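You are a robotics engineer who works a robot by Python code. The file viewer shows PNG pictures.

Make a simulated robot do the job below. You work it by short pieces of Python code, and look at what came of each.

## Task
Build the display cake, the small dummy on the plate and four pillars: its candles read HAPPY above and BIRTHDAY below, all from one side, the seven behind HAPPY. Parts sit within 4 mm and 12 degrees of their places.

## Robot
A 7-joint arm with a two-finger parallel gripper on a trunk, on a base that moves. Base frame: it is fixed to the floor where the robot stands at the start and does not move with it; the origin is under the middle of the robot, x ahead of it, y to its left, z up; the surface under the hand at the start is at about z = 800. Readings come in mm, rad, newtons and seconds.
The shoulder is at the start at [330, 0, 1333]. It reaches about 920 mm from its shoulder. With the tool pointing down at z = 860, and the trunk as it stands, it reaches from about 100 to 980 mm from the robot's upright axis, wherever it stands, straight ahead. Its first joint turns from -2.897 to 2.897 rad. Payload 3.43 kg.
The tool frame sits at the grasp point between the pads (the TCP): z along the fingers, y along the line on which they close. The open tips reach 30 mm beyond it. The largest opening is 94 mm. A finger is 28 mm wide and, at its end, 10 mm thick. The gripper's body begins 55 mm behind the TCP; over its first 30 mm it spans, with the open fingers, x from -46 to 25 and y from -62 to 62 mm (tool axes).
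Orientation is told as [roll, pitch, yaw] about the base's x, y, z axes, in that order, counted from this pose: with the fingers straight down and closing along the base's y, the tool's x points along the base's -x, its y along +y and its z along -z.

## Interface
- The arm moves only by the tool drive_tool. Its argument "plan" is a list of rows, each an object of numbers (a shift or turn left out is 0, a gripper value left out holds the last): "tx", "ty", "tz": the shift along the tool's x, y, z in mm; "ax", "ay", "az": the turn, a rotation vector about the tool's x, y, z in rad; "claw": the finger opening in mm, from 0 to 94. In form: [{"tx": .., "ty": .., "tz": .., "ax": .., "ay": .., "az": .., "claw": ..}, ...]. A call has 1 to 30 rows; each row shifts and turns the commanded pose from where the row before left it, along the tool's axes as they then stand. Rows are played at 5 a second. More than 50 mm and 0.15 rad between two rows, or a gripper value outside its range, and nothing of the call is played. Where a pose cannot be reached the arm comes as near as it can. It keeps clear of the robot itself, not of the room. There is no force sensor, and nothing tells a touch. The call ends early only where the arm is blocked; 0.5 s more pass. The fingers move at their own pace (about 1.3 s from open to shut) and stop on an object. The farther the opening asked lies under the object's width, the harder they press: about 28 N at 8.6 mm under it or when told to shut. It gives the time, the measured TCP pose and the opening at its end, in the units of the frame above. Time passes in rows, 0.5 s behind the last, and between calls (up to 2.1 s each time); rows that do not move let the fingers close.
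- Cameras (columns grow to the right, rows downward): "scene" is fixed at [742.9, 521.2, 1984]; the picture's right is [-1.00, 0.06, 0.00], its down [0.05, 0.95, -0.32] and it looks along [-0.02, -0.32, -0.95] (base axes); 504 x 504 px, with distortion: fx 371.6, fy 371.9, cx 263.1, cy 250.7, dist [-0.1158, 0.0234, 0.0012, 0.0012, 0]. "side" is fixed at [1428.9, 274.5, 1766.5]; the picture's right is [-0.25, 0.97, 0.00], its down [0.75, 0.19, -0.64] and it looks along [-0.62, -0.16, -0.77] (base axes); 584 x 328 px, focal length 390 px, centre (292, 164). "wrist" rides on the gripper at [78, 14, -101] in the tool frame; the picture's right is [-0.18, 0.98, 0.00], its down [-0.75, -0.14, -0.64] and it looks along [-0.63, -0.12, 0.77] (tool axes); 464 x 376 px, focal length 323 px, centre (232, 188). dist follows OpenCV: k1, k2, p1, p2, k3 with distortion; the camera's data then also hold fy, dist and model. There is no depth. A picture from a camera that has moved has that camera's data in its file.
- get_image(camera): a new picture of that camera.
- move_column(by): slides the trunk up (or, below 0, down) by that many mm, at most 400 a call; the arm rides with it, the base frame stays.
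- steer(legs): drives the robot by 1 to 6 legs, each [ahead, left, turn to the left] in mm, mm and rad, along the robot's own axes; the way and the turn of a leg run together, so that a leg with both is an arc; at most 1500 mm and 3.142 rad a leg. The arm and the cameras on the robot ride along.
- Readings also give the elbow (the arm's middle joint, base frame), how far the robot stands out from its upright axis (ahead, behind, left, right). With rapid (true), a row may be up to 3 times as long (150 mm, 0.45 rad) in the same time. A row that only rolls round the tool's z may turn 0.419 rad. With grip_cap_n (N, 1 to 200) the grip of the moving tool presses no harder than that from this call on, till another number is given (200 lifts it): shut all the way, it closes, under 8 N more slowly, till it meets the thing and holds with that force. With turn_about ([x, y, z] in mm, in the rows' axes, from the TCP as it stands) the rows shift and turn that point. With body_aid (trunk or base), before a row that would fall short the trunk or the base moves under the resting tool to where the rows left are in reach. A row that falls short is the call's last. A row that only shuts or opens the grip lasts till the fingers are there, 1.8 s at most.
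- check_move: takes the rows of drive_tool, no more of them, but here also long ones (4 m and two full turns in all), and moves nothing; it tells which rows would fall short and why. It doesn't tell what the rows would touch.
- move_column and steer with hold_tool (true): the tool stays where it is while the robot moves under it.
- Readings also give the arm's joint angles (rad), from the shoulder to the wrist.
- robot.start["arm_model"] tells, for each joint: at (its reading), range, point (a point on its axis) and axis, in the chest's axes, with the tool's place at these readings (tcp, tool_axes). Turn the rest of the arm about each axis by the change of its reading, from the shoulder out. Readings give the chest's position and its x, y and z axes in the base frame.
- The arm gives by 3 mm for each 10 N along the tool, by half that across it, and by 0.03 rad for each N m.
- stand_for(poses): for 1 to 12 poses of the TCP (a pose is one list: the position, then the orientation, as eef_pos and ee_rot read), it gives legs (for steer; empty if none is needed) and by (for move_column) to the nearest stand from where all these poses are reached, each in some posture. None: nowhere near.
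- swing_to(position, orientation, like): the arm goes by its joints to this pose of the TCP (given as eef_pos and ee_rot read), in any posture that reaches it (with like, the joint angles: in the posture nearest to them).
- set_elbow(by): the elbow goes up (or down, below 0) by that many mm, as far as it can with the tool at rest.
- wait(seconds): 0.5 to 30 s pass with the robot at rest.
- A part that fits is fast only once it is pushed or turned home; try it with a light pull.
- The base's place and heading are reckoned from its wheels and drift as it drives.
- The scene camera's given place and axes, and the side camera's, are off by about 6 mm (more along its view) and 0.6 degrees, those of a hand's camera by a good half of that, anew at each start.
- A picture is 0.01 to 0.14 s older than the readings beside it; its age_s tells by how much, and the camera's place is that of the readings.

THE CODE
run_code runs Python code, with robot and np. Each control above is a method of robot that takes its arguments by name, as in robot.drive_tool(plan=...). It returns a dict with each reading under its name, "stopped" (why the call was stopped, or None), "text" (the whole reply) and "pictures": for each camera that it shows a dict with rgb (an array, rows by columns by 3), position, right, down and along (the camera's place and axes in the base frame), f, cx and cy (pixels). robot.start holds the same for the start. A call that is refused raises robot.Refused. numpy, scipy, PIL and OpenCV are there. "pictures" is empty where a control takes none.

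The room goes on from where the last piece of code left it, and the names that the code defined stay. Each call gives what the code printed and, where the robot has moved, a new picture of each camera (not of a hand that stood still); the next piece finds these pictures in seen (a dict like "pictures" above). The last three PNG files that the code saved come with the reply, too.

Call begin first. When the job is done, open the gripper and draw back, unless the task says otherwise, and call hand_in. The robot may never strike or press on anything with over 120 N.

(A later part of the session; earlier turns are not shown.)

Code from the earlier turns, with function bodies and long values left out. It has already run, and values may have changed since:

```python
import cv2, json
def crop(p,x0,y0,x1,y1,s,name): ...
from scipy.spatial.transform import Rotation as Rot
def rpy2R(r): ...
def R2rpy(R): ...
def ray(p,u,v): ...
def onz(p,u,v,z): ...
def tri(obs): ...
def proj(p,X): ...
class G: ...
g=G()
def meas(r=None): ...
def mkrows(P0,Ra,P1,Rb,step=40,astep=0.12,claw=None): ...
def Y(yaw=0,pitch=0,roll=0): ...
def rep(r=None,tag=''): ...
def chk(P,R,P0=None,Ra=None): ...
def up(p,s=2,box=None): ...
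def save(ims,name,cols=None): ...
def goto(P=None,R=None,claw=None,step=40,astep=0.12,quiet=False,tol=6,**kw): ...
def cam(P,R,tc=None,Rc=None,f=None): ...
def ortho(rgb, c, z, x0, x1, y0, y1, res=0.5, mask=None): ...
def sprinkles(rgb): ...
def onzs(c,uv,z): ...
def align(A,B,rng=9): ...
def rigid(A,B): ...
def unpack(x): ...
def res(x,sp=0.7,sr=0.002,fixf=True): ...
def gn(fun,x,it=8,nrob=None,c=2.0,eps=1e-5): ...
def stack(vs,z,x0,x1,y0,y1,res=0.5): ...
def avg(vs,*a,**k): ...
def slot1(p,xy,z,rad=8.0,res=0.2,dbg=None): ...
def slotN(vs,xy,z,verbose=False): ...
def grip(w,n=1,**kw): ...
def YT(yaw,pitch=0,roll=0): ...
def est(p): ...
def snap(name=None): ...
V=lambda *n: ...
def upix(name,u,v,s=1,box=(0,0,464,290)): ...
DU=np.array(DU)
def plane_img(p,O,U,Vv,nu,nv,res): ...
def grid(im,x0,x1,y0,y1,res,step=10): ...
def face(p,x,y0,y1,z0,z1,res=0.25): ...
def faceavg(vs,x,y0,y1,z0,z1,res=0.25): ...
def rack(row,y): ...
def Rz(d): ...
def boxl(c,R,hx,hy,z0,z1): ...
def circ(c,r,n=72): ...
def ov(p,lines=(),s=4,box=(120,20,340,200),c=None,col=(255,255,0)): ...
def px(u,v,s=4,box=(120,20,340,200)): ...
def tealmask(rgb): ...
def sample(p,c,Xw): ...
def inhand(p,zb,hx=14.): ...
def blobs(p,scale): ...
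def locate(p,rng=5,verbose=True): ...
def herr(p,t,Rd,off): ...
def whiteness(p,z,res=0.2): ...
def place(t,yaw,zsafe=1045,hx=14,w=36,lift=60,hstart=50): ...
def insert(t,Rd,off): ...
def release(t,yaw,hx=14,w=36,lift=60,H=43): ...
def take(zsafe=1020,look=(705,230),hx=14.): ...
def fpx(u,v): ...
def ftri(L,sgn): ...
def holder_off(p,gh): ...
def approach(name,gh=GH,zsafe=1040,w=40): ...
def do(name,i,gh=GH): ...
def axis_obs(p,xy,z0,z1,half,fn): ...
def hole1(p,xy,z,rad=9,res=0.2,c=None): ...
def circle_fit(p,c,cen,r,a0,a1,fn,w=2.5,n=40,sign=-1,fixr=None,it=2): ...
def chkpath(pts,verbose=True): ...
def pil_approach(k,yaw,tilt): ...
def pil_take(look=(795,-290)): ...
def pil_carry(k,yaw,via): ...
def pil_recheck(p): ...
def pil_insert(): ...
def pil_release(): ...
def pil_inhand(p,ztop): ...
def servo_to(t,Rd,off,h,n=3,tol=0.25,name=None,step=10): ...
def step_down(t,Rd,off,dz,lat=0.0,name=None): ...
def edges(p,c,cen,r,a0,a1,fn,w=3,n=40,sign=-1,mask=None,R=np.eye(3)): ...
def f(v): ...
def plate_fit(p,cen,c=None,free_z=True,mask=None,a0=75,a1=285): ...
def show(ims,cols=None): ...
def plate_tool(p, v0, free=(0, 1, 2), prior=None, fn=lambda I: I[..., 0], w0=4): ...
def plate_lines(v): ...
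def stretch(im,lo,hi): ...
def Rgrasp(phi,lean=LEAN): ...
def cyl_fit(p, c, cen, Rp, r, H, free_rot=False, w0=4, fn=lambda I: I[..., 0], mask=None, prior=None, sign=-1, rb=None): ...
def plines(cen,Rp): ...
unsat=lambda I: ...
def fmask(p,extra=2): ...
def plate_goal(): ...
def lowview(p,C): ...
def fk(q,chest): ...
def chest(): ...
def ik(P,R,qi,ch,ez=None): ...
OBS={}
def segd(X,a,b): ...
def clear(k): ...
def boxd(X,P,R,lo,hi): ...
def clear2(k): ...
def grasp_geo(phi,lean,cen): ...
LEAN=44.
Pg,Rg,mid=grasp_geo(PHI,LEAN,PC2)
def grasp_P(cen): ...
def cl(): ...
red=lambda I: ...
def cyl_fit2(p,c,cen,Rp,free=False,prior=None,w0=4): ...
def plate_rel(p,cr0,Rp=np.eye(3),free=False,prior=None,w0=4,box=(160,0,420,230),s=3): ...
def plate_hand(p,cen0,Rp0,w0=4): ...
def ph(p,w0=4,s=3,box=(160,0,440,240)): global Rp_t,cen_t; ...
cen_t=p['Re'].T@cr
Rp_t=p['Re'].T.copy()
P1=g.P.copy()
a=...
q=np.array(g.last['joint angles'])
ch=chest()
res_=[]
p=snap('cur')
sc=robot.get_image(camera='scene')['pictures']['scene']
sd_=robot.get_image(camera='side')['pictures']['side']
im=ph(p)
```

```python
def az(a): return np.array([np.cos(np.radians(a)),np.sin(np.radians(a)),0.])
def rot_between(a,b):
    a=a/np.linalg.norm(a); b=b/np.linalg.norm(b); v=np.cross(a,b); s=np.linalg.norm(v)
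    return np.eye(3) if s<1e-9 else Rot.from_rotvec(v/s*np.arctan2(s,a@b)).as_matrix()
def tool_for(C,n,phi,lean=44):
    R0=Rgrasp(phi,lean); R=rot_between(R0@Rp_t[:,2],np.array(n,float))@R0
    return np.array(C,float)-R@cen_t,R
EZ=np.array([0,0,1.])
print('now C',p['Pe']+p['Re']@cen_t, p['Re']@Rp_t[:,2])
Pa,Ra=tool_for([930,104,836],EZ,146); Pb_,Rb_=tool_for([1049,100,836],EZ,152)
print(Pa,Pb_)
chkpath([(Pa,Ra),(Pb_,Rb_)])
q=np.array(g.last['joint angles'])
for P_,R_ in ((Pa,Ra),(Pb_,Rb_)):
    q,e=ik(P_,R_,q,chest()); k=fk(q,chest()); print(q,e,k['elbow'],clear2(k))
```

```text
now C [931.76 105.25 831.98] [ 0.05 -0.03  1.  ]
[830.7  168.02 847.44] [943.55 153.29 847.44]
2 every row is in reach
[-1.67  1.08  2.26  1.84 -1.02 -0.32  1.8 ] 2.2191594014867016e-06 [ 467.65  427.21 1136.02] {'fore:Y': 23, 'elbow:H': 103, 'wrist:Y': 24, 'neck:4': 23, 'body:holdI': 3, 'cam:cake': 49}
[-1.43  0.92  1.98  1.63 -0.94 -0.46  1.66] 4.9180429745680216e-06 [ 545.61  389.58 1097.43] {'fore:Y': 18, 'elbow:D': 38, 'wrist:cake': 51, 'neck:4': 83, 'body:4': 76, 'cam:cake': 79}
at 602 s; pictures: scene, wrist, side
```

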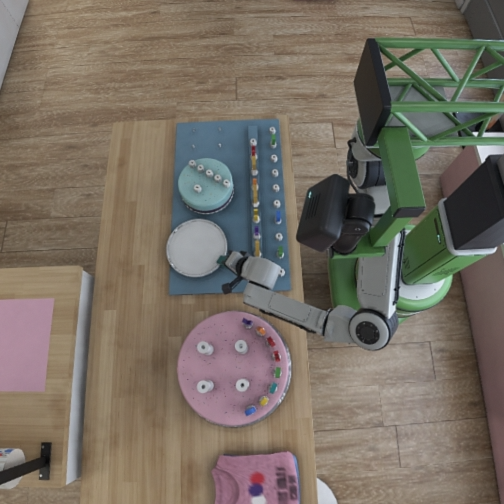

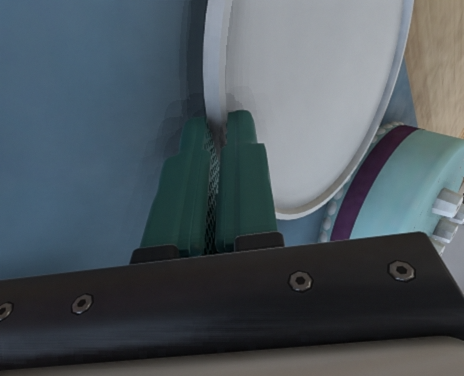

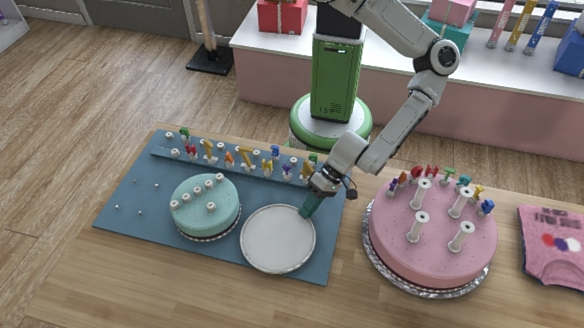

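```python
cl()
nf=EZ*np.cos(np.radians(5.45))+az(14.8)*np.sin(np.radians(5.45))
Pa,Ra=g.P+[0,0,8],g.R
Pb_,Rb_=g.P+[0,0,8],Rgrasp(152,44); Pb_=np.array([1049,100,840])-Rb_@cen_t
Pc_,Rc_=tool_for([1049,100,824.7],nf,152)
print(Pa,Pb_,Pc_)
for ez in (1135,1180,1220,1260):
    q=np.array(g.last['joint angles'])
    for P_,R_ in ((Pa,Ra),(Pb_,Rb_),(Pc_,Rc_)):
        q,e=ik(P_,R_,q,chest(),ez); k=fk(q,chest()); print(ez,q,round(e,2),k['elbow'],clear2(k))
```

```text
clear {'fore:Y': 24, 'elbow:D': 100, 'wrist:Y': 24, 'neck:4': 28, 'body:holdI': 9, 'cam:cake': 52}
[833.04 169.28 858.46] [944.33 152.93 858.21] [944.9  153.49 844.49]
1135 [-1.68  1.07  2.2   1.88 -1.   -0.45  1.76] 0.0 [ 466.9   426.57 1135.  ] {'fore:Y': 29, 'elbow:H': 104, 'wrist:Y': 29, 'neck:4': 29, 'body:4': 15, 'cam:cake': 58}
1135 [-1.33  1.05  2.    1.67 -0.88 -0.49  1.44] 0.0 [ 577.59  407.63 1135.  ] {'fore:Y': 40, 'elbow:D': 52, 'wrist:4': 69, 'neck:4': 93, 'body:4': 81, 'cam:cake': 91}
1135 [-1.31  1.05  2.04  1.59 -1.04 -0.42  1.53] 0.0 [ 584.16  405.17 1135.  ] {'fore:Y': 24, 'elbow:D': 45, 'wrist:cake': 59, 'neck:4': 96, 'body:4': 81, 'cam:cake': 80}
1180 [-1.53  1.21  2.26  1.9  -0.81 -0.35  1.39] 0.0 [ 513.74  447.77 1180.  ] {'fore:Y': 40, 'elbow:D': 104, 'wrist:Y': 40, 'neck:4': 29, 'body:4': 15, 'cam:cake': 58}
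1180 [-1.22  1.2   2.1   1.69 -0.75 -0.4   1.12] 0.0 [ 616.05  417.57 1180.  ] {'fore:Y': 64, 'elbow:pil3': 69, 'wrist:4': 67, 'neck:4': 93, 'body:4': 81, 'cam:cake': 91}
1180 [-1.19  1.2   2.14  1.61 -0.92 -0.31  1.22] 0.0 [ 623.91  413.71 1180.  ] {'fore:Y': 49, 'elbow:pil3': 61, 'wrist:4': 70, 'neck:4': 96, 'body:4': 81, 'cam:cake': 80}
1220 [-1.39  1.33  2.31  1.97 -0.45 -0.33  0.88] 0.0 [ 560.69  454.08 1220.  ] {'fore:Y': 67, 'elbow:D': 119, 'wrist:Y': 68, 'neck:4': 29, 'body:4': 15, 'cam:cake': 58}
1220 [-1.12  1.32  2.18  1.73 -0.52 -0.36  0.72] 0.0 [ 653.1   414.98 1220.  ] {'fore:Y': 94, 'elbow:pil3': 91, 'wrist:4': 68, 'neck:4': 93, 'body:4': 81, 'cam:cake': 91}
1220 [-1.08  1.32  2.22  1.65 -0.62 -0.27  0.75] 0.0 [ 662.12  409.36 1220.  ] {'fore:Y': 83, 'elbow:pil3': 85, 'wrist:4': 70, 'neck:4': 96, 'body:4': 81, 'cam:cake': 80}
1260 [-1.23  1.45  2.4   2.06 -0.   -0.4   0.28] 0.0 [ 613.96  446.58 1260.  ] {'fore:Y': 102, 'elbow:pil3': 132, 'wrist:4': 80, 'neck:4': 29, 'body:4': 15, 'cam:cake': 58}
1260 [-0.99  1.44  2.29  1.79 -0.2  -0.39  0.22] 0.0 [ 693.2   400.03 1260.  ] {'fore:Y': 126, 'elbow:pil3': 123, 'wrist:4': 73, 'neck:4': 93, 'body:4': 81, 'cam:cake': 91}
1260 [-0.95  1.44  2.33  1.74 -0.15 -0.32  0.1 ] 0.0 [ 703.09  392.11 1260.  ] {'fore:Y': 121, 'elbow:pil3': 121, 'wrist:4': 78, 'neck:4': 96, 'body:4': 81, 'cam:cake': 80}
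at 602 s; pictures: none, as the robot has not moved
```

```python
g.last=robot.set_elbow(by=65); rep(); cl()
goto(Pa,Ra,step=4); cl(); p=snap(); i1=ph(p)
Pm=(Pa+Pb_)/2; goto(Pm,Rgrasp(149,44),step=8,astep=0.02); cl(); p=snap(); i2=ph(p)
show([i1,i2])
```

```text
t 603.5 pos [833.5 168.5 849.1] rpy [  44.     -0.06 -123.99] w 7.7 err [ 0.46 -0.78 -1.36] [-0.05  0.03  0.01] q [-1.46  1.25  2.29  1.91 -0.65 -0.31  1.17] elb [538.5, 448.0, 1191.5] 
  clear {'fore:Y': 45, 'elbow:D': 102, 'wrist:Y': 46, 'neck:4': 27, 'body:holdI': 10, 'cam:cake': 53}
 t 604.2 pos [832.4 168.7 857.8] rpy [  43.95   -0.06 -124.16] w 7.7 err [-0.64 -0.58 -0.66] [-0.02  0.08 -0.16] q [-1.46  1.27  2.28  1.93 -0.66 -0.33  1.17] elb [536.0, 454.2, 1200.0] 
  clear {'fore:Y': 51, 'elbow:D': 109, 'wrist:Y': 51, 'neck:4': 28, 'body:4': 14, 'cam:cake': 58}
  plate in hand [ 2.34 71.87 94.71] res 0.21 (108, 11) tilt(out,tan) [-3.24 -0.37] tip r,z [96.71 -8.38] w 7.7
 t 606.2 pos [891.3 160.6 858.1] rpy [  44.      0.23 -121.07] w 7.7 err [ 2.62 -0.5  -0.23] [ 0.19 -0.12 -0.07] q [-1.34  1.23  2.19  1.82 -0.69 -0.37  1.12] elb [576.6, 436.3, 1187.7] 
  clear {'fore:Y': 56, 'elbow:D': 90, 'wrist:4': 58, 'neck:4': 63, 'body:4': 39, 'cam:cake': 73}
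  plate in hand [ 1.68 71.71 95.04] res 0.16 (109, 11) tilt(out,tan) [-3.14 -0.01] tip r,z [96.84 -7.89] w 7.7
saved 53
at 606 s; pictures: scene, wrist, side, v53.png
```

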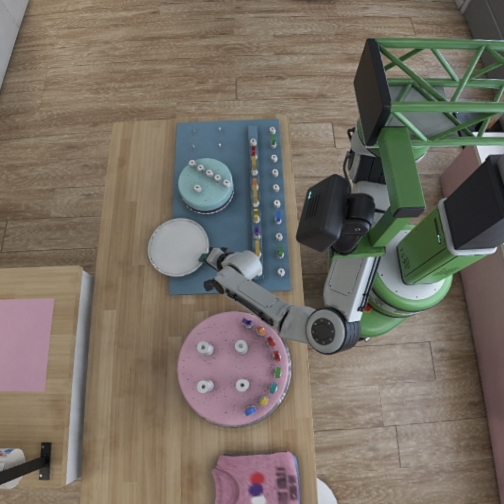

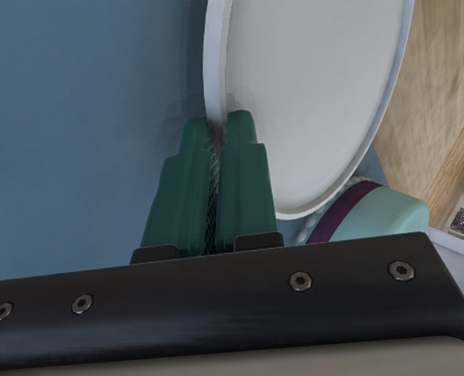

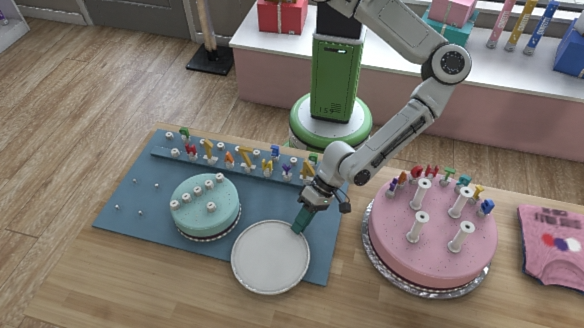

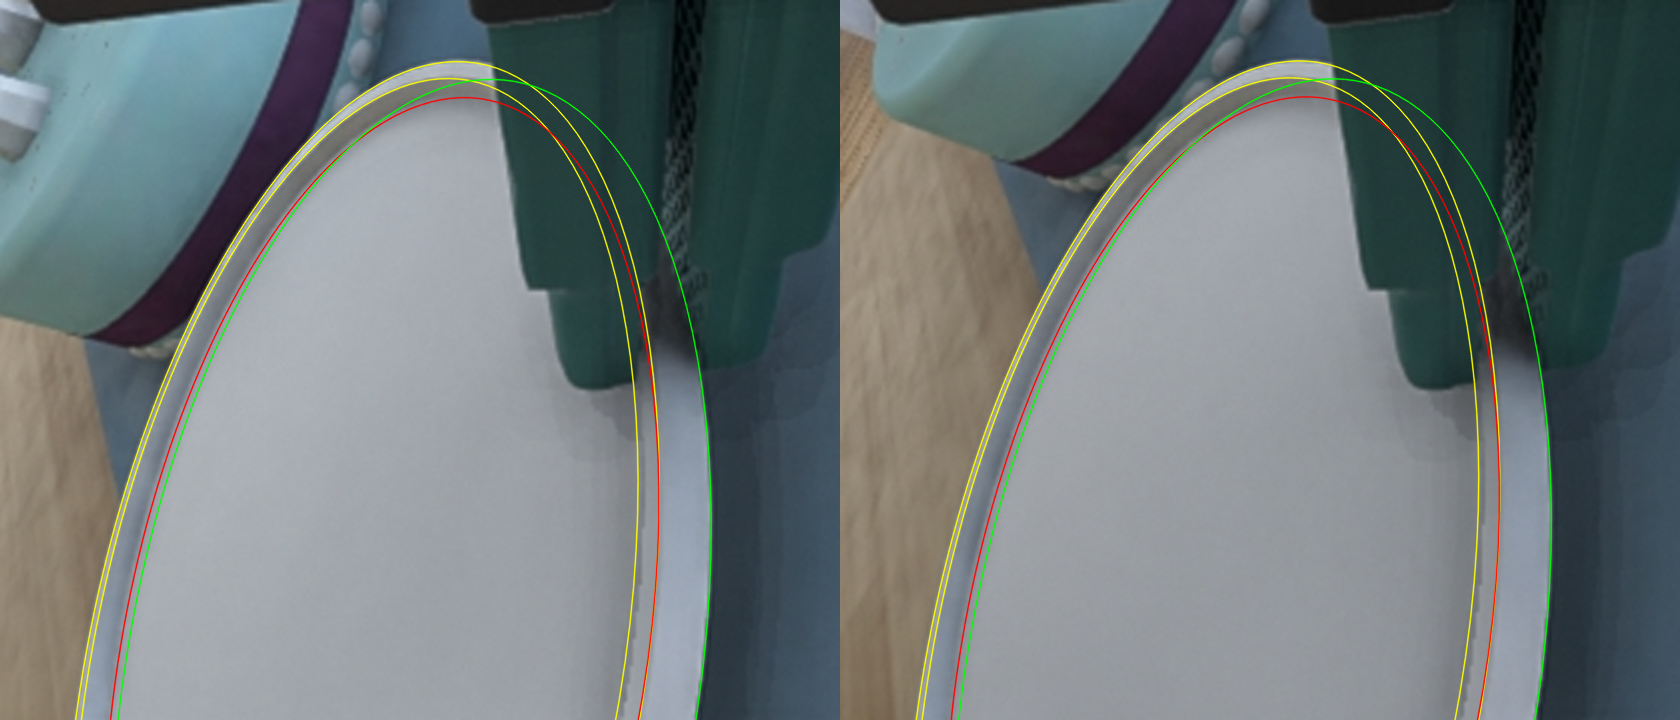

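```python
pa_=p
goto(Pb_,Rb_,step=8,astep=0.02); cl(); p=snap('edge'); i1=ph(p)
print('C',p['Pe']+p['Re']@cen_t, p['Re']@Rp_t[:,2])
for z in (800,809.5):
    pass
L=[np.array([[1021,-100,809.5],[1021,256,809.5]]),np.array([[1021,256,809.5],[800,256,809.5]])]
show([up(p),i1])
```

```text
t 608.5 pos [945.  151.3 857. ] rpy [  44.18    0.29 -118.14] w 7.7 err [ 0.67 -1.63 -1.21] [ 0.17 -0.29 -0.14] q [-1.22  1.21  2.1   1.69 -0.72 -0.39  1.08] elb [618.1, 415.4, 1182.5] 
  clear {'fore:Y': 66, 'elbow:pil3': 70, 'wrist:4': 65, 'neck:4': 91, 'body:4': 81, 'cam:cake': 92}
  plate in hand [ 1.55 71.64 95.18] res 0.15 (108, 11) tilt(out,tan) [-2.93  0.02] tip r,z [96.9  -7.74] w 7.7
C [1049.11   98.01  839.27] [ 0.05 -0.02  1.  ]
saved 54
at 609 s; pictures: scene, wrist, side, v54.png
```

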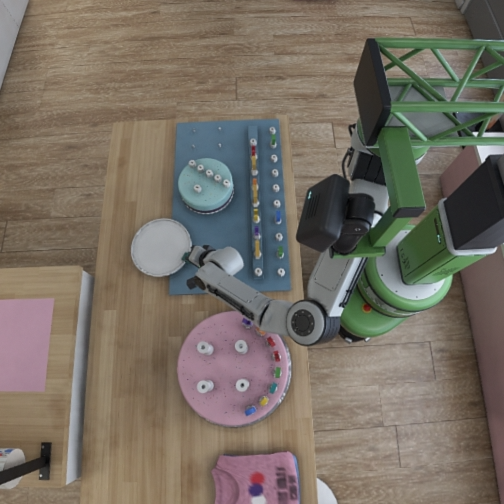

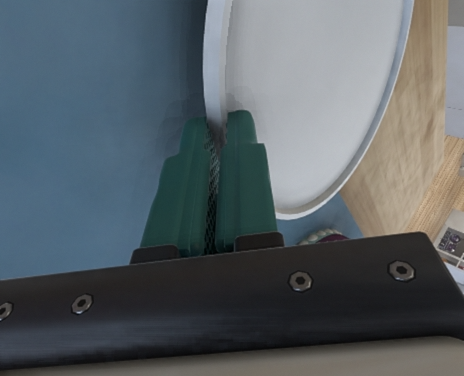

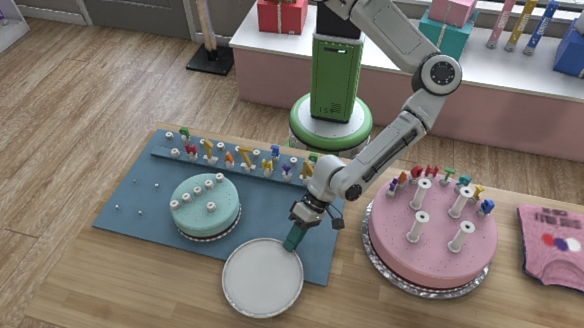

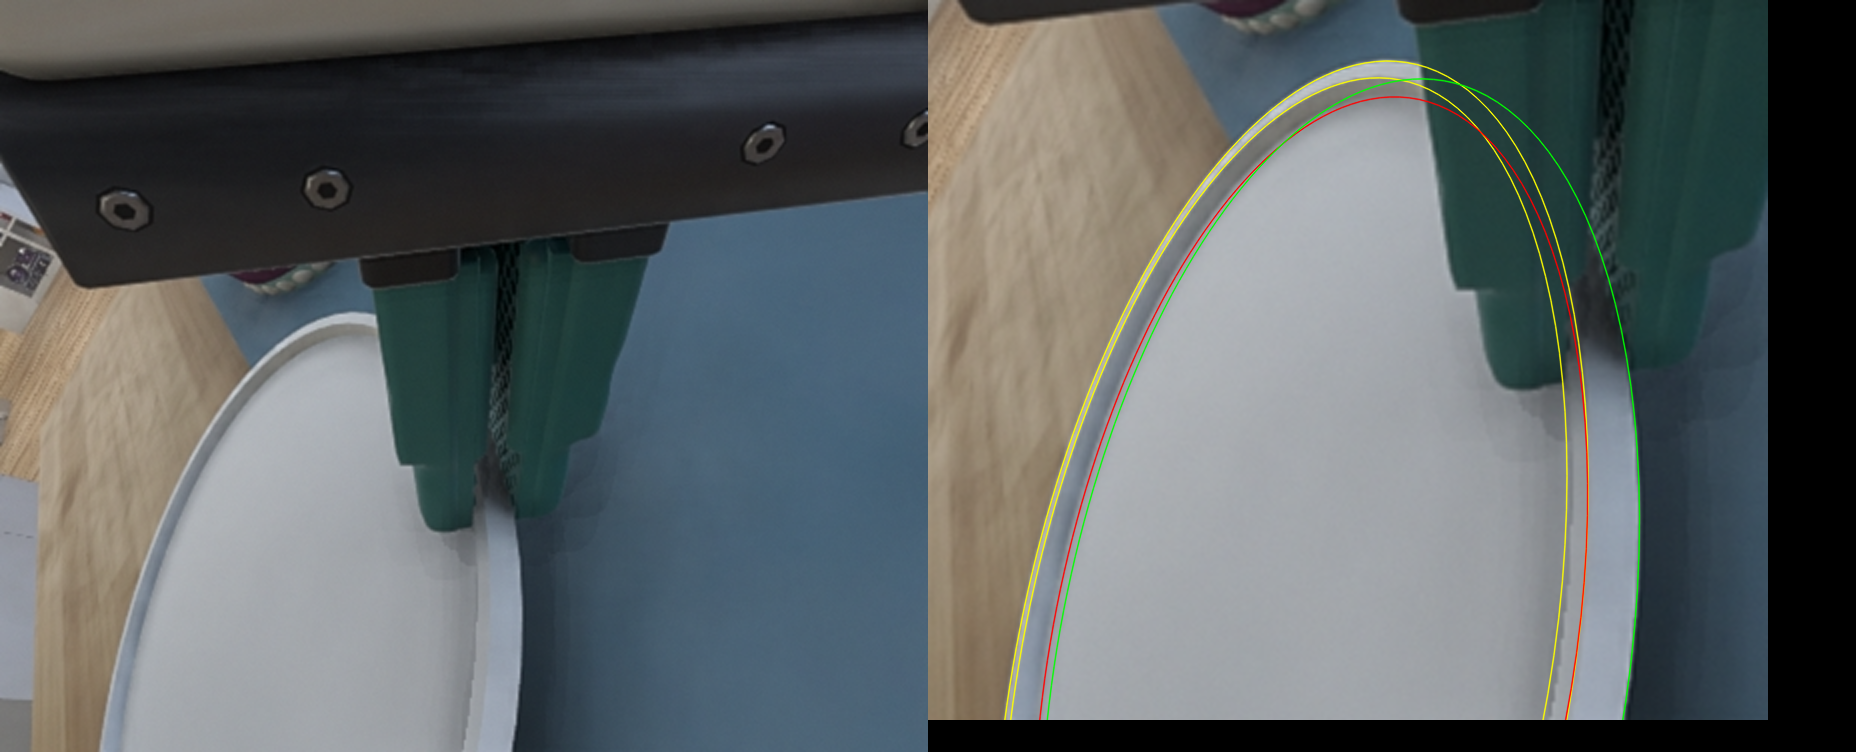

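```python
Pc_,Rc_=tool_for([1048,100,825.6],nf,152)
goto(Pc_+[0,0,5],Rc_,step=3,astep=0.02); cl(); p=snap(); i1=ph(p); print('C',p['Pe']+p['Re']@cen_t, p['Re']@Rp_t[:,2],nf)
goto(Pc_,Rc_,step=1.5); p=snap('set1'); i2=ph(p); print('C',p['Pe']+p['Re']@cen_t, p['Re']@Rp_t[:,2],nf)
show([i1,i2])
```

```text
t 609.7 pos [944.2 155.7 851.4] rpy [  43.37   -3.44 -118.03] w 7.7 err [0.14 1.26 0.13] [-0.07 -0.3  -0.23] q [-1.16  1.26  2.17  1.64 -0.84 -0.29  1.07] elb [636.9, 416.0, 1198.9] 
  clear {'fore:Y': 65, 'elbow:pil3': 73, 'wrist:4': 74, 'neck:4': 99, 'body:4': 82, 'cam:cake': 81}
  plate in hand [ 0.99 71.54 95.69] res 0.18 (108, 11) tilt(out,tan) [-3.54 -3.91] tip r,z [97.2  -7.21] w 7.7
C [1047.84   99.46  830.59] [0.09 0.03 1.  ] [0.09 0.02 1.  ]
 t 610.8 pos [943.9 155.8 845.5] rpy [  43.37   -3.44 -118.14] w 7.7 err [-0.16  1.36 -0.77] [-0.07 -0.3  -0.34] q [-1.15  1.26  2.18  1.62 -0.83 -0.28  1.07] elb [639.4, 416.2, 1198.4] 
  plate in hand [ 1.8  71.62 95.04] res 0.21 (108, 11) tilt(out,tan) [-3.68 -3.88] tip r,z [96.77 -7.98] w 7.7
C [1047.73  100.37  825.69] [0.09 0.02 1.  ] [0.09 0.02 1.  ]
saved 55
at 611 s; pictures: scene, wrist, side, v55.png
```

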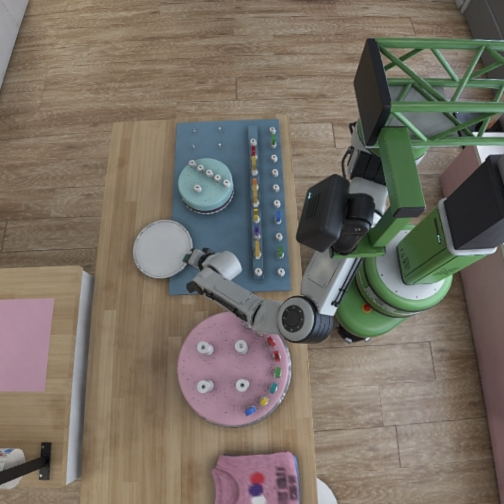

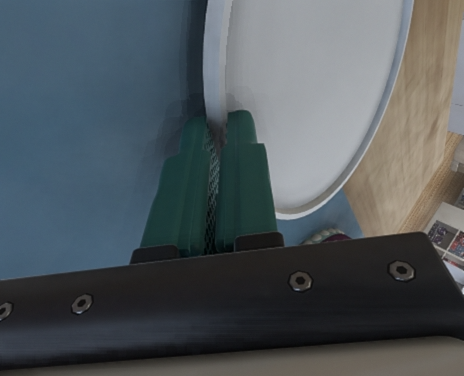

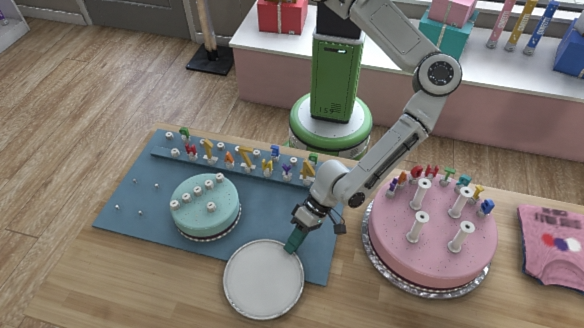

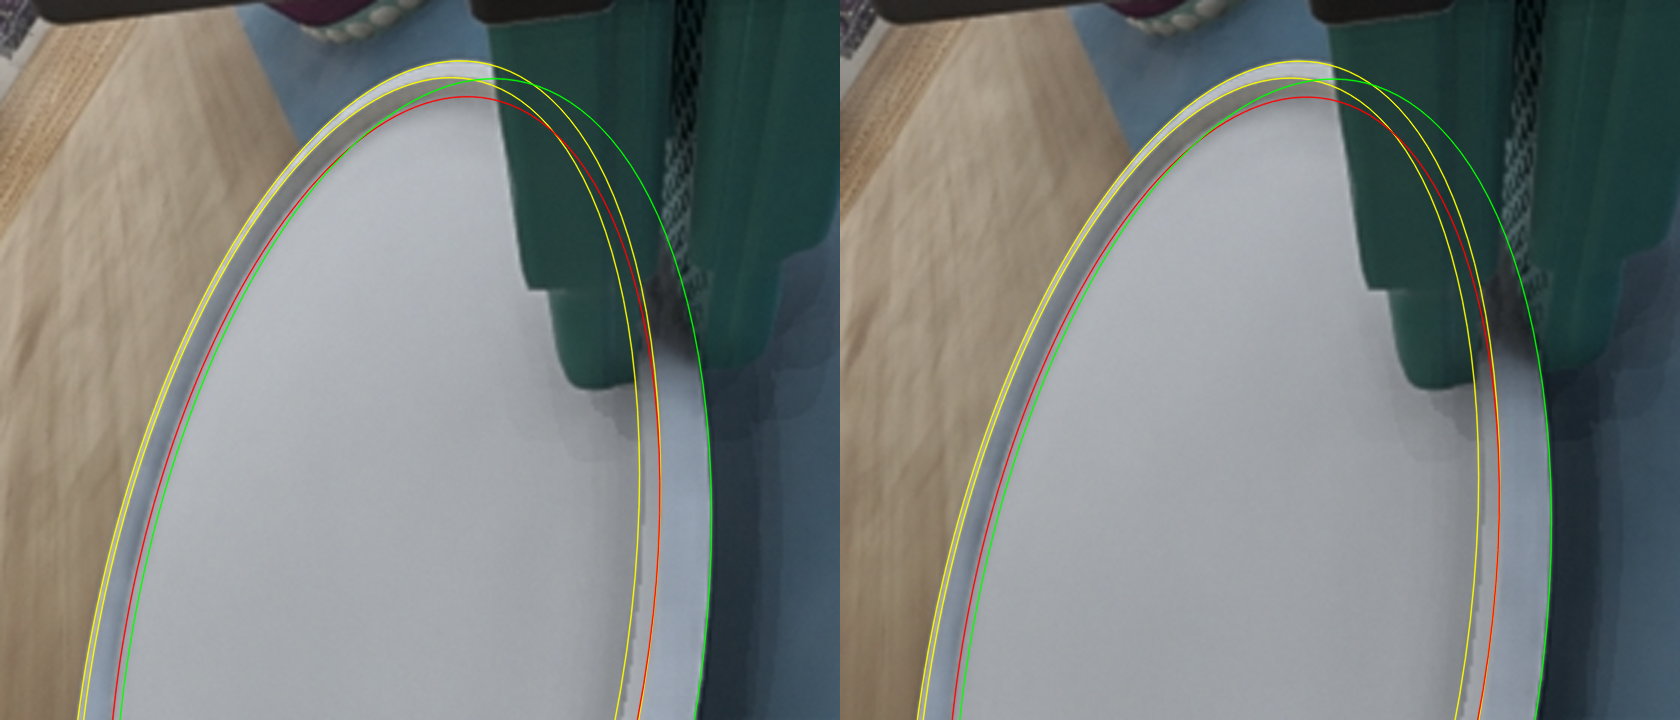

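```python
goto(g.P+[0,0,-0.6],step=1)
grip(16,2); p=snap('rel1')
Cw=p['Pe']+p['Re']@cen_t; Rw=p['Re']@Rp_t
def plate_world(p,Cw,Rw,free=True,w0=4,prior=None):
    Cw,Rw,e,n,sd=cyl_fit2(p,p['c'],Cw,Rw,free,prior,w0); nn=Rw[:,2]
    print('  plate world',Cw,'tilt',np.degrees(np.arccos(nn[2])).round(2),'toward',np.degrees(np.arctan2(nn[1],nn[0])).round(1),'res',round(e,2),n,'sd',sd)
    return Cw,Rw
Cw,Rw=plate_world(p,Cw,Rw); i1=ov(p,plines(Cw,Rw),s=2,box=(0,0,464,376))
goto(g.P-30*g.R[:,2],step=8); cl(); p=snap('rel2'); Cw,Rw=plate_world(p,Cw,Rw); i2=ov(p,plines(Cw,Rw),s=2,box=(0,0,464,376))
show([i1,i2])
```

```text
t 611.1 pos [943.8 155.9 845.5] rpy [  43.37   -3.44 -118.03] w 7.7 err [-0.26  1.46 -0.17] [-0.07 -0.3  -0.23] q [-1.16  1.26  2.18  1.62 -0.83 -0.28  1.07] elb [638.9, 415.3, 1196.9] 
grip 16 -> 16.1 [] None
  plate world [1047.53  100.81  824.07] tilt 4.67 toward 15.2 res 0.13 (97, 16) sd [0.06 0.31 0.17 0.   0.  ]
 t 613.4 pos [926.5 166.  867.1] rpy [  43.37   -3.55 -118.09] w 16.1 err [-0.06  0.82 -0.44] [-0.17 -0.25 -0.28] q [-1.22  1.3   2.18  1.72 -0.83 -0.3   1.06] elb [617.7, 428.7, 1213.7] 
  clear {'fore:Y': 67, 'elbow:pil3': 88, 'wrist:4': 80, 'neck:4': 97, 'body:4': 72, 'cam:cake': 76}
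  plate world [1047.38  100.7   823.7 ] tilt 4.65 toward 13.9 res 0.16 (98, 23) sd [0.07 0.36 0.22 0.   0.  ]
saved 56
at 613 s; pictures: scene, wrist, side, v56.png
```

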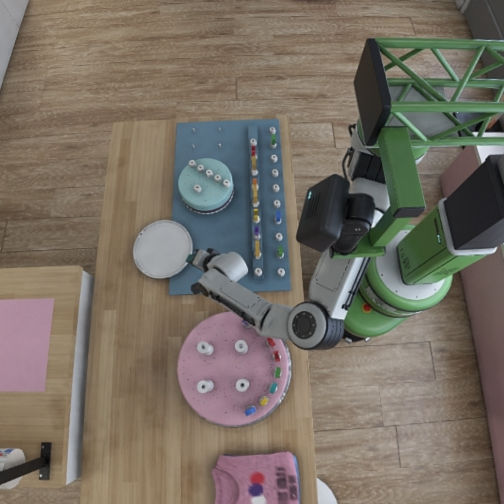

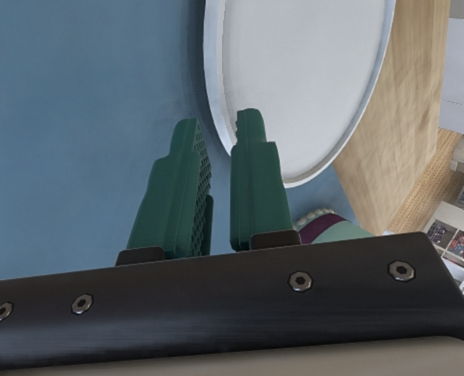

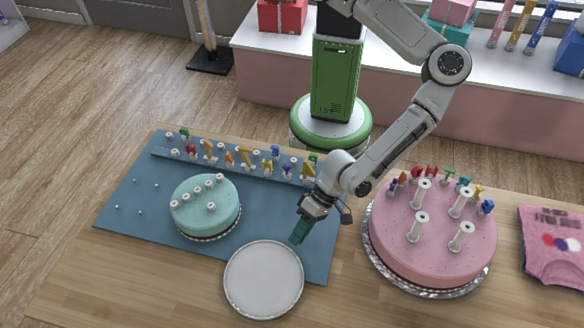

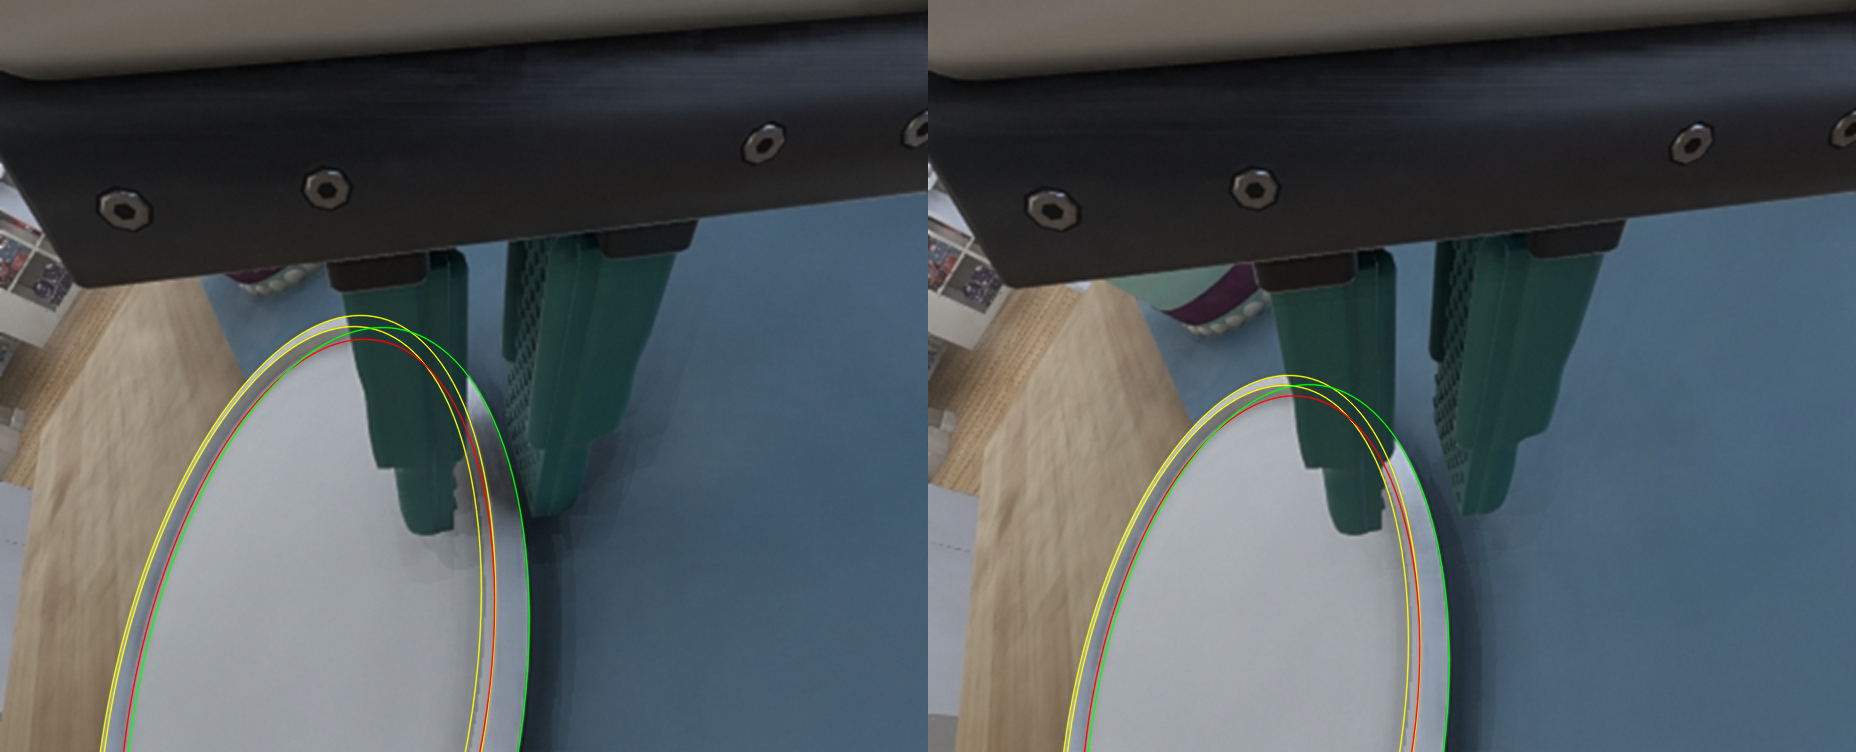

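```python
nf=EZ*np.cos(np.radians(4.6))+az(14.7)*np.sin(np.radians(4.6)); Rtilt=rot_between(EZ,nf); Cw0=np.array([1047.45,100.75,823.9])
FOOT_W=149.8   # world azimuth of one foot as it rests
def grasp2(phi,lean,depth=6.2):
    R=Rgrasp(phi,lean); u=az(phi); l=np.radians(lean)
    tz=np.array([-np.sin(l),-np.cos(l)]); tyv=np.array([-np.cos(l),np.sin(l)]); A=np.array([97.2,0.]);B=np.array([101.9,-10.])
    m=A+(depth/np.cos(l))*tz-tyv*((A-B)@tyv)/2
    return Rtilt@(m[0]*u+[0,0,m[1]]-29.5*R[:,2]),Rtilt@R,m
PHI=194.7
dP,Rg,mid=grasp2(PHI,46); Pg=Cw0+dP; print(Pg,mid,Rg)
pts=[(g.P+[0,0,25],g.R),(Pg-45*Rg[:,2],Rg),(Pg,Rg)]
chkpath(pts)
q=np.array(g.last['joint angles'])
for P_,R_ in pts:
    q,e=ik(P_,R_,q,chest()); k=fk(q,chest()); print(q,round(e,2),k['elbow'],clear2(k))
print(list(OBS))
```

```text
[936.78  71.72 843.67] [94.41 -9.96] [[-0.25  0.73  0.64]
 [ 0.97  0.19  0.17]
 [-0.    0.66 -0.75]]
4 every row is in reach
[-1.23  1.34  2.15  1.78 -0.86 -0.35  1.05] 0.0 [ 617.47  436.78 1229.03] {'fore:Y': 89, 'elbow:pil3': 105, 'wrist:4': 96, 'neck:4': 105, 'body:4': 78, 'cam:cake': 92}
[-1.12  0.78  1.88  2.02 -0.06 -1.44  0.33] 0.0 [ 612.13  322.29 1060.92] {'fore:4': 75, 'elbow:4': 83, 'wrist:7': 51, 'neck:dummy': 61, 'body:dummy': 37, 'cam:4': 73}
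[-1.07  0.76  1.85  1.86 -0.05 -1.32  0.34] 0.0 [ 619.95  312.15 1057.44] {'fore:4': 58, 'elbow:4': 71, 'wrist:7': 46, 'neck:dummy': 45, 'body:dummy': 35, 'cam:4': 90}
['B', 'I', 'R', 'T', 'H', 'D', 'A', 'Y', 'pil0', 'pil1', 'pil2', 'pil3', 'cake', '4', '7', 'holdI', 'bar', 'dummy']
at 613 s; pictures: scene, wrist, side
```

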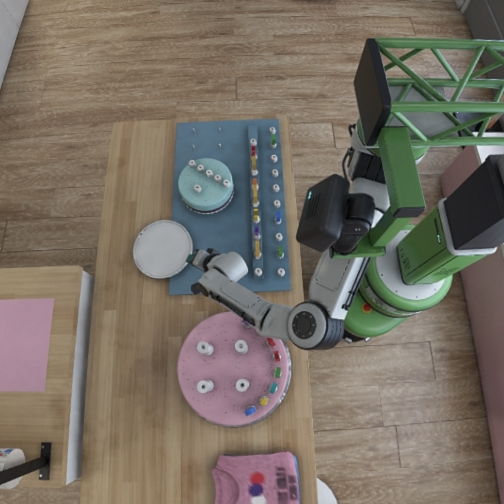

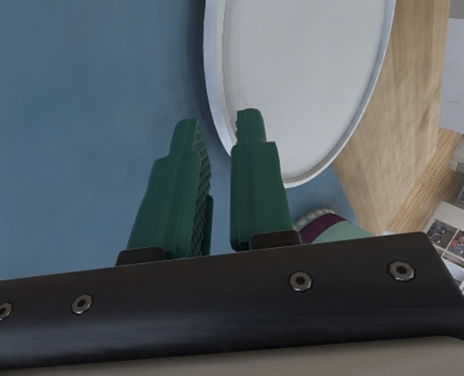

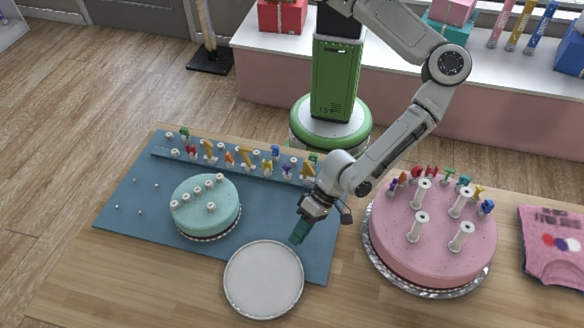

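```python
goto(g.P+[0,0,25],step=12,quiet=True)
P0_,R0_=g.P.copy(),g.R.copy(); P1_,R1_=Pg-45*Rg[:,2]+[0,0,10],Rg
rv=Rot.from_matrix(R1_@R0_.T).as_rotvec()
for f in (0.25,0.5,0.75,1):
    goto(P0_+f*(P1_-P0_),Rot.from_rotvec(rv*f).as_matrix()@R0_,step=15,astep=0.06); c=cl()
    if min(c.values())<25: break
p=snap('pre'); Cw,Rw=plate_world(p,Cw,Rw); show([ov(p,plines(Cw,Rw),s=2,box=(0,0,464,376))])
```

```text
t 615.7 pos [923.1 140.7 890.7] rpy [  42.51   -2.81 -107.26] w 16.1 err [ 1.18  0.77 -0.56] [-0.07 -0.08 -0.11] q [-1.35  1.1   1.99  1.91 -0.59 -0.71  0.92] elb [577.8, 419.4, 1147.3] 
  clear {'fore:Y': 91, 'elbow:A': 78, 'wrist:4': 65, 'neck:4': 79, 'body:4': 57, 'cam:cake': 108}
 t 617.0 pos [917.3 115.4 889.8] rpy [ 41.88  -1.95 -96.37] w 16.1 err [ 0.02  0.73 -0.18] [-0.03  0.03  0.15] q [-1.36  0.92  1.93  2.   -0.36 -0.99  0.76] elb [565.4, 383.2, 1095.2] 
  clear {'fore:A': 94, 'elbow:A': 69, 'wrist:4': 53, 'neck:4': 64, 'body:4': 60, 'cam:4': 119}
 t 618.2 pos [912.5  89.7 888.3] rpy [ 41.88  -1.2  -85.94] w 16.1 err [-0.14  0.28 -0.4 ] [-0.2  -0.33 -0.03] q [-1.33  0.77  1.89  2.06 -0.17 -1.23  0.63] elb [565.4, 347.0, 1058.5] 
  clear {'fore:4': 88, 'elbow:A': 80, 'wrist:4': 67, 'neck:4': 70, 'body:4': 60, 'cam:4': 97}
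 t 619.5 pos [908.6  64.4 887. ] rpy [ 41.6    0.06 -75.4 ] w 16.1 err [ 0.61  0.24 -0.43] [ 0.11 -0.18 -0.1 ] q [-1.24  0.63  1.84  2.07  0.01 -1.46  0.53] elb [573.6, 298.1, 1028.3] 
  clear {'fore:4': 64, 'elbow:4': 67, 'wrist:7': 59, 'neck:dummy': 68, 'body:dummy': 38, 'cam:4': 79}
  plate world [1049.05  100.45  823.05] tilt 4.6 toward 15.9 res 0.15 (96, 25) sd [0.3  0.23 0.28 0.   0.  ]
saved 57
at 620 s; pictures: scene, wrist, side, v57.png
```

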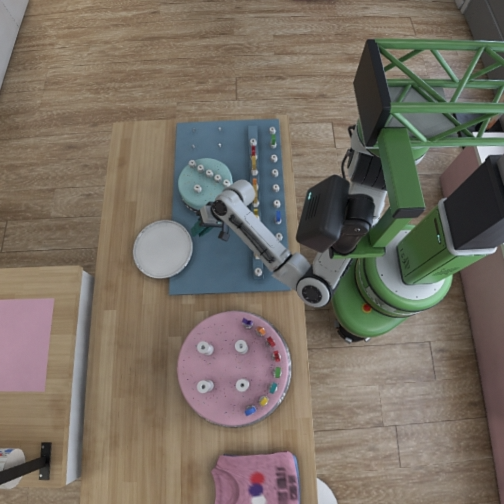

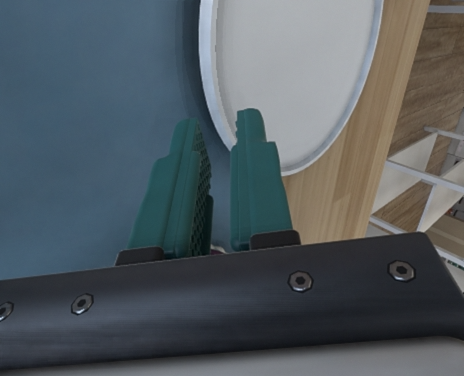

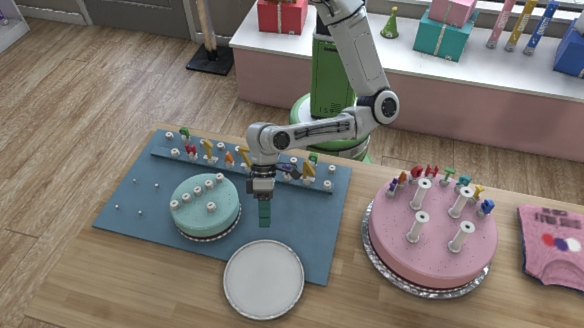

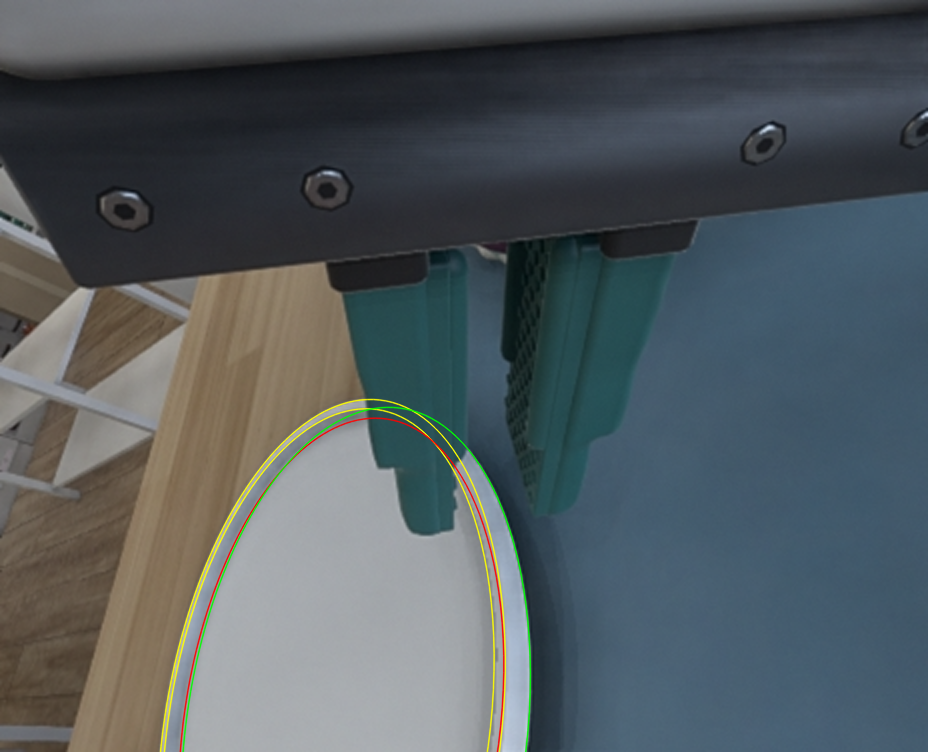

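```python
g.last=robot.set_elbow(by=80); rep(); cl()
def rel(p,cr,free=False,w0=3):
    c=cam(np.zeros(3),p['Re']); cr,Rp,e,n,sd=cyl_fit2(p,c,cr,Rtilt.copy(),free,None,w0)
    d=Rg.T@(cr+dP); print('  rel',cr,'res',round(e,2),n,'to go (tool axes)',d,'Cw',p['Pe']+cr, 'n',Rp[:,2])
    return cr,d,ov(p,plines(cr,Rp),c=c,s=4,box=(150,40,330,200))
Cw1=(Cw+Cw0)/2
goto(Cw1+dP-14*Rg[:,2],Rg,step=10); cl()
p=snap('ap1'); cr,d,i1=rel(p,Cw1-p['Pe']); cr2,d2,i2=rel(p,cr,True)
show([i1,i2])
```

```text
t 620.7 pos [908.5  64.2 886.5] rpy [ 41.6    0.   -75.46] w 16.1 err [ 0.51  0.04 -0.93] [ 0.05 -0.19 -0.16] q [-0.99  0.96  1.93  2.03 -0.15 -1.46  0.12] elb [665.1, 338.7, 1110.4] 
  clear {'fore:4': 103, 'elbow:A': 90, 'wrist:7': 58, 'neck:dummy': 67, 'body:dummy': 38, 'cam:4': 78}
 t 621.9 pos [927.3  70.  852.2] rpy [ 41.65   0.11 -75.57] w 16.1 err [-1.33  0.78 -1.55] [ 0.17 -0.22 -0.27] q [-0.97  0.93  1.94  1.9  -0.13 -1.35  0.12] elb [661.9, 330.5, 1100.3] 
  clear {'fore:4': 83, 'elbow:Y': 82, 'wrist:7': 44, 'neck:dummy': 48, 'body:dummy': 36, 'cam:4': 82}
  rel [120.93  30.64 -29.02] res 0.17 (102, 22) to go (tool axes) [-1.05  1.63 13.77] Cw [1048.87  100.07  824.04] n [0.08 0.02 1.  ]
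  rel [121.45  30.62 -29.61] res 0.18 (102, 22) to go (tool axes) [-1.2   1.61 14.54] Cw [1049.38  100.05  823.44] n [0.08 0.02 1.  ]
saved 58
at 622 s; pictures: scene, wrist, side, v58.png
```

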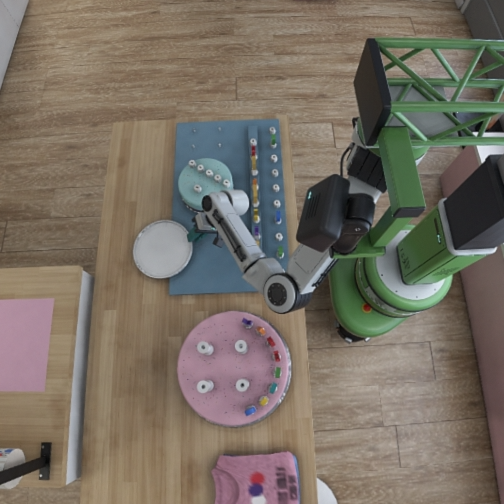

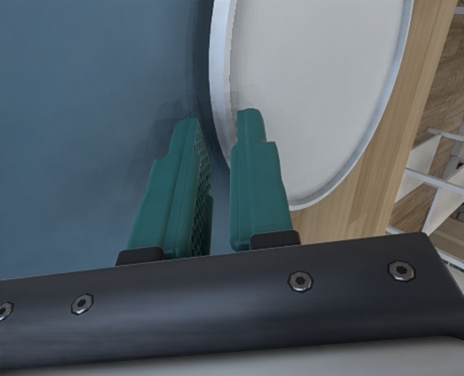

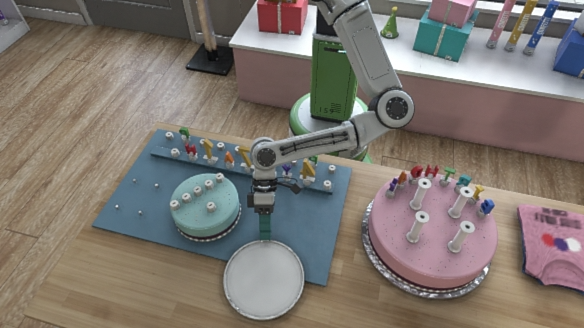

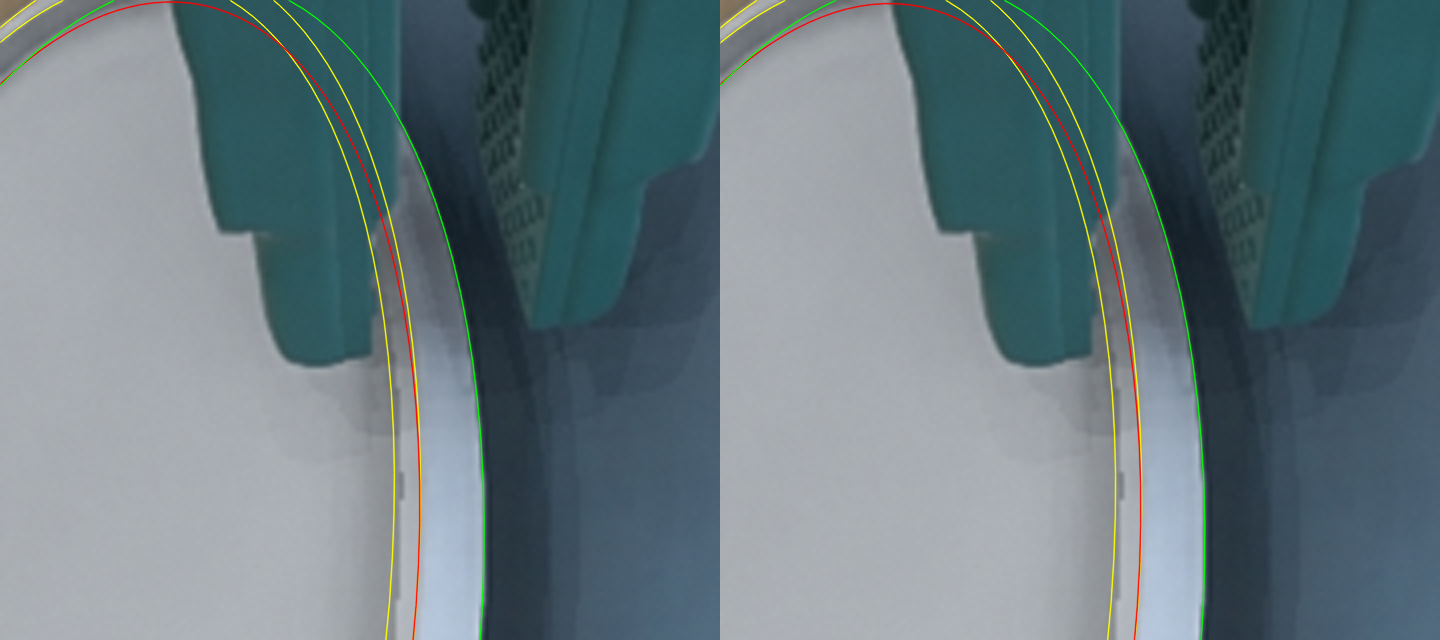

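```python
grip(14,3)
goto(g.P+Rg@np.array([-0.8,1.2,8]),step=3); p=snap('ap2'); cr,d,i1=rel(p,cr-Rg@np.array([-0.8,1.2,8]))
if abs(d[1])<1.5:
    mv=np.array([0.6*d[0],0.7*d[1],d[2]-2]); goto(g.P+Rg@mv,step=2); p=snap('ap3'); cr,d,i2=rel(p,cr-Rg@mv)
show([i1,i2])
```

```text
grip 14 -> 14.1 [] None
 t 624.0 pos [935.   70.5 847.8] rpy [ 41.65   0.11 -75.57] w 14.1 err [ 0.18  0.49 -0.74] [ 0.17 -0.22 -0.27] q [-0.96  0.93  1.93  1.87 -0.13 -1.33  0.13] elb [664.6, 327.1, 1102.6] 
  rel [113.53  29.75 -24.28] res 0.2 (102, 15) to go (tool axes) [-0.03 -0.77  5.33] Cw [1048.34   99.85  823.93] n [0.08 0.02 1.  ]
 t 624.7 pos [935.6  70.7 844.8] rpy [ 41.65   0.11 -75.57] w 14.1 err [-0.96  0.25 -0.88] [ 0.17 -0.22 -0.27] q [-0.96  0.92  1.93  1.85 -0.13 -1.32  0.13] elb [665.4, 325.4, 1100.4] 
  rel [112.05  29.78 -20.75] res 0.24 (102, 14) to go (tool axes) [0.37 0.5  1.74] Cw [1048.09  100.21  824.54] n [0.08 0.02 1.  ]
saved 59
at 625 s; pictures: scene, wrist, side, v59.png
```

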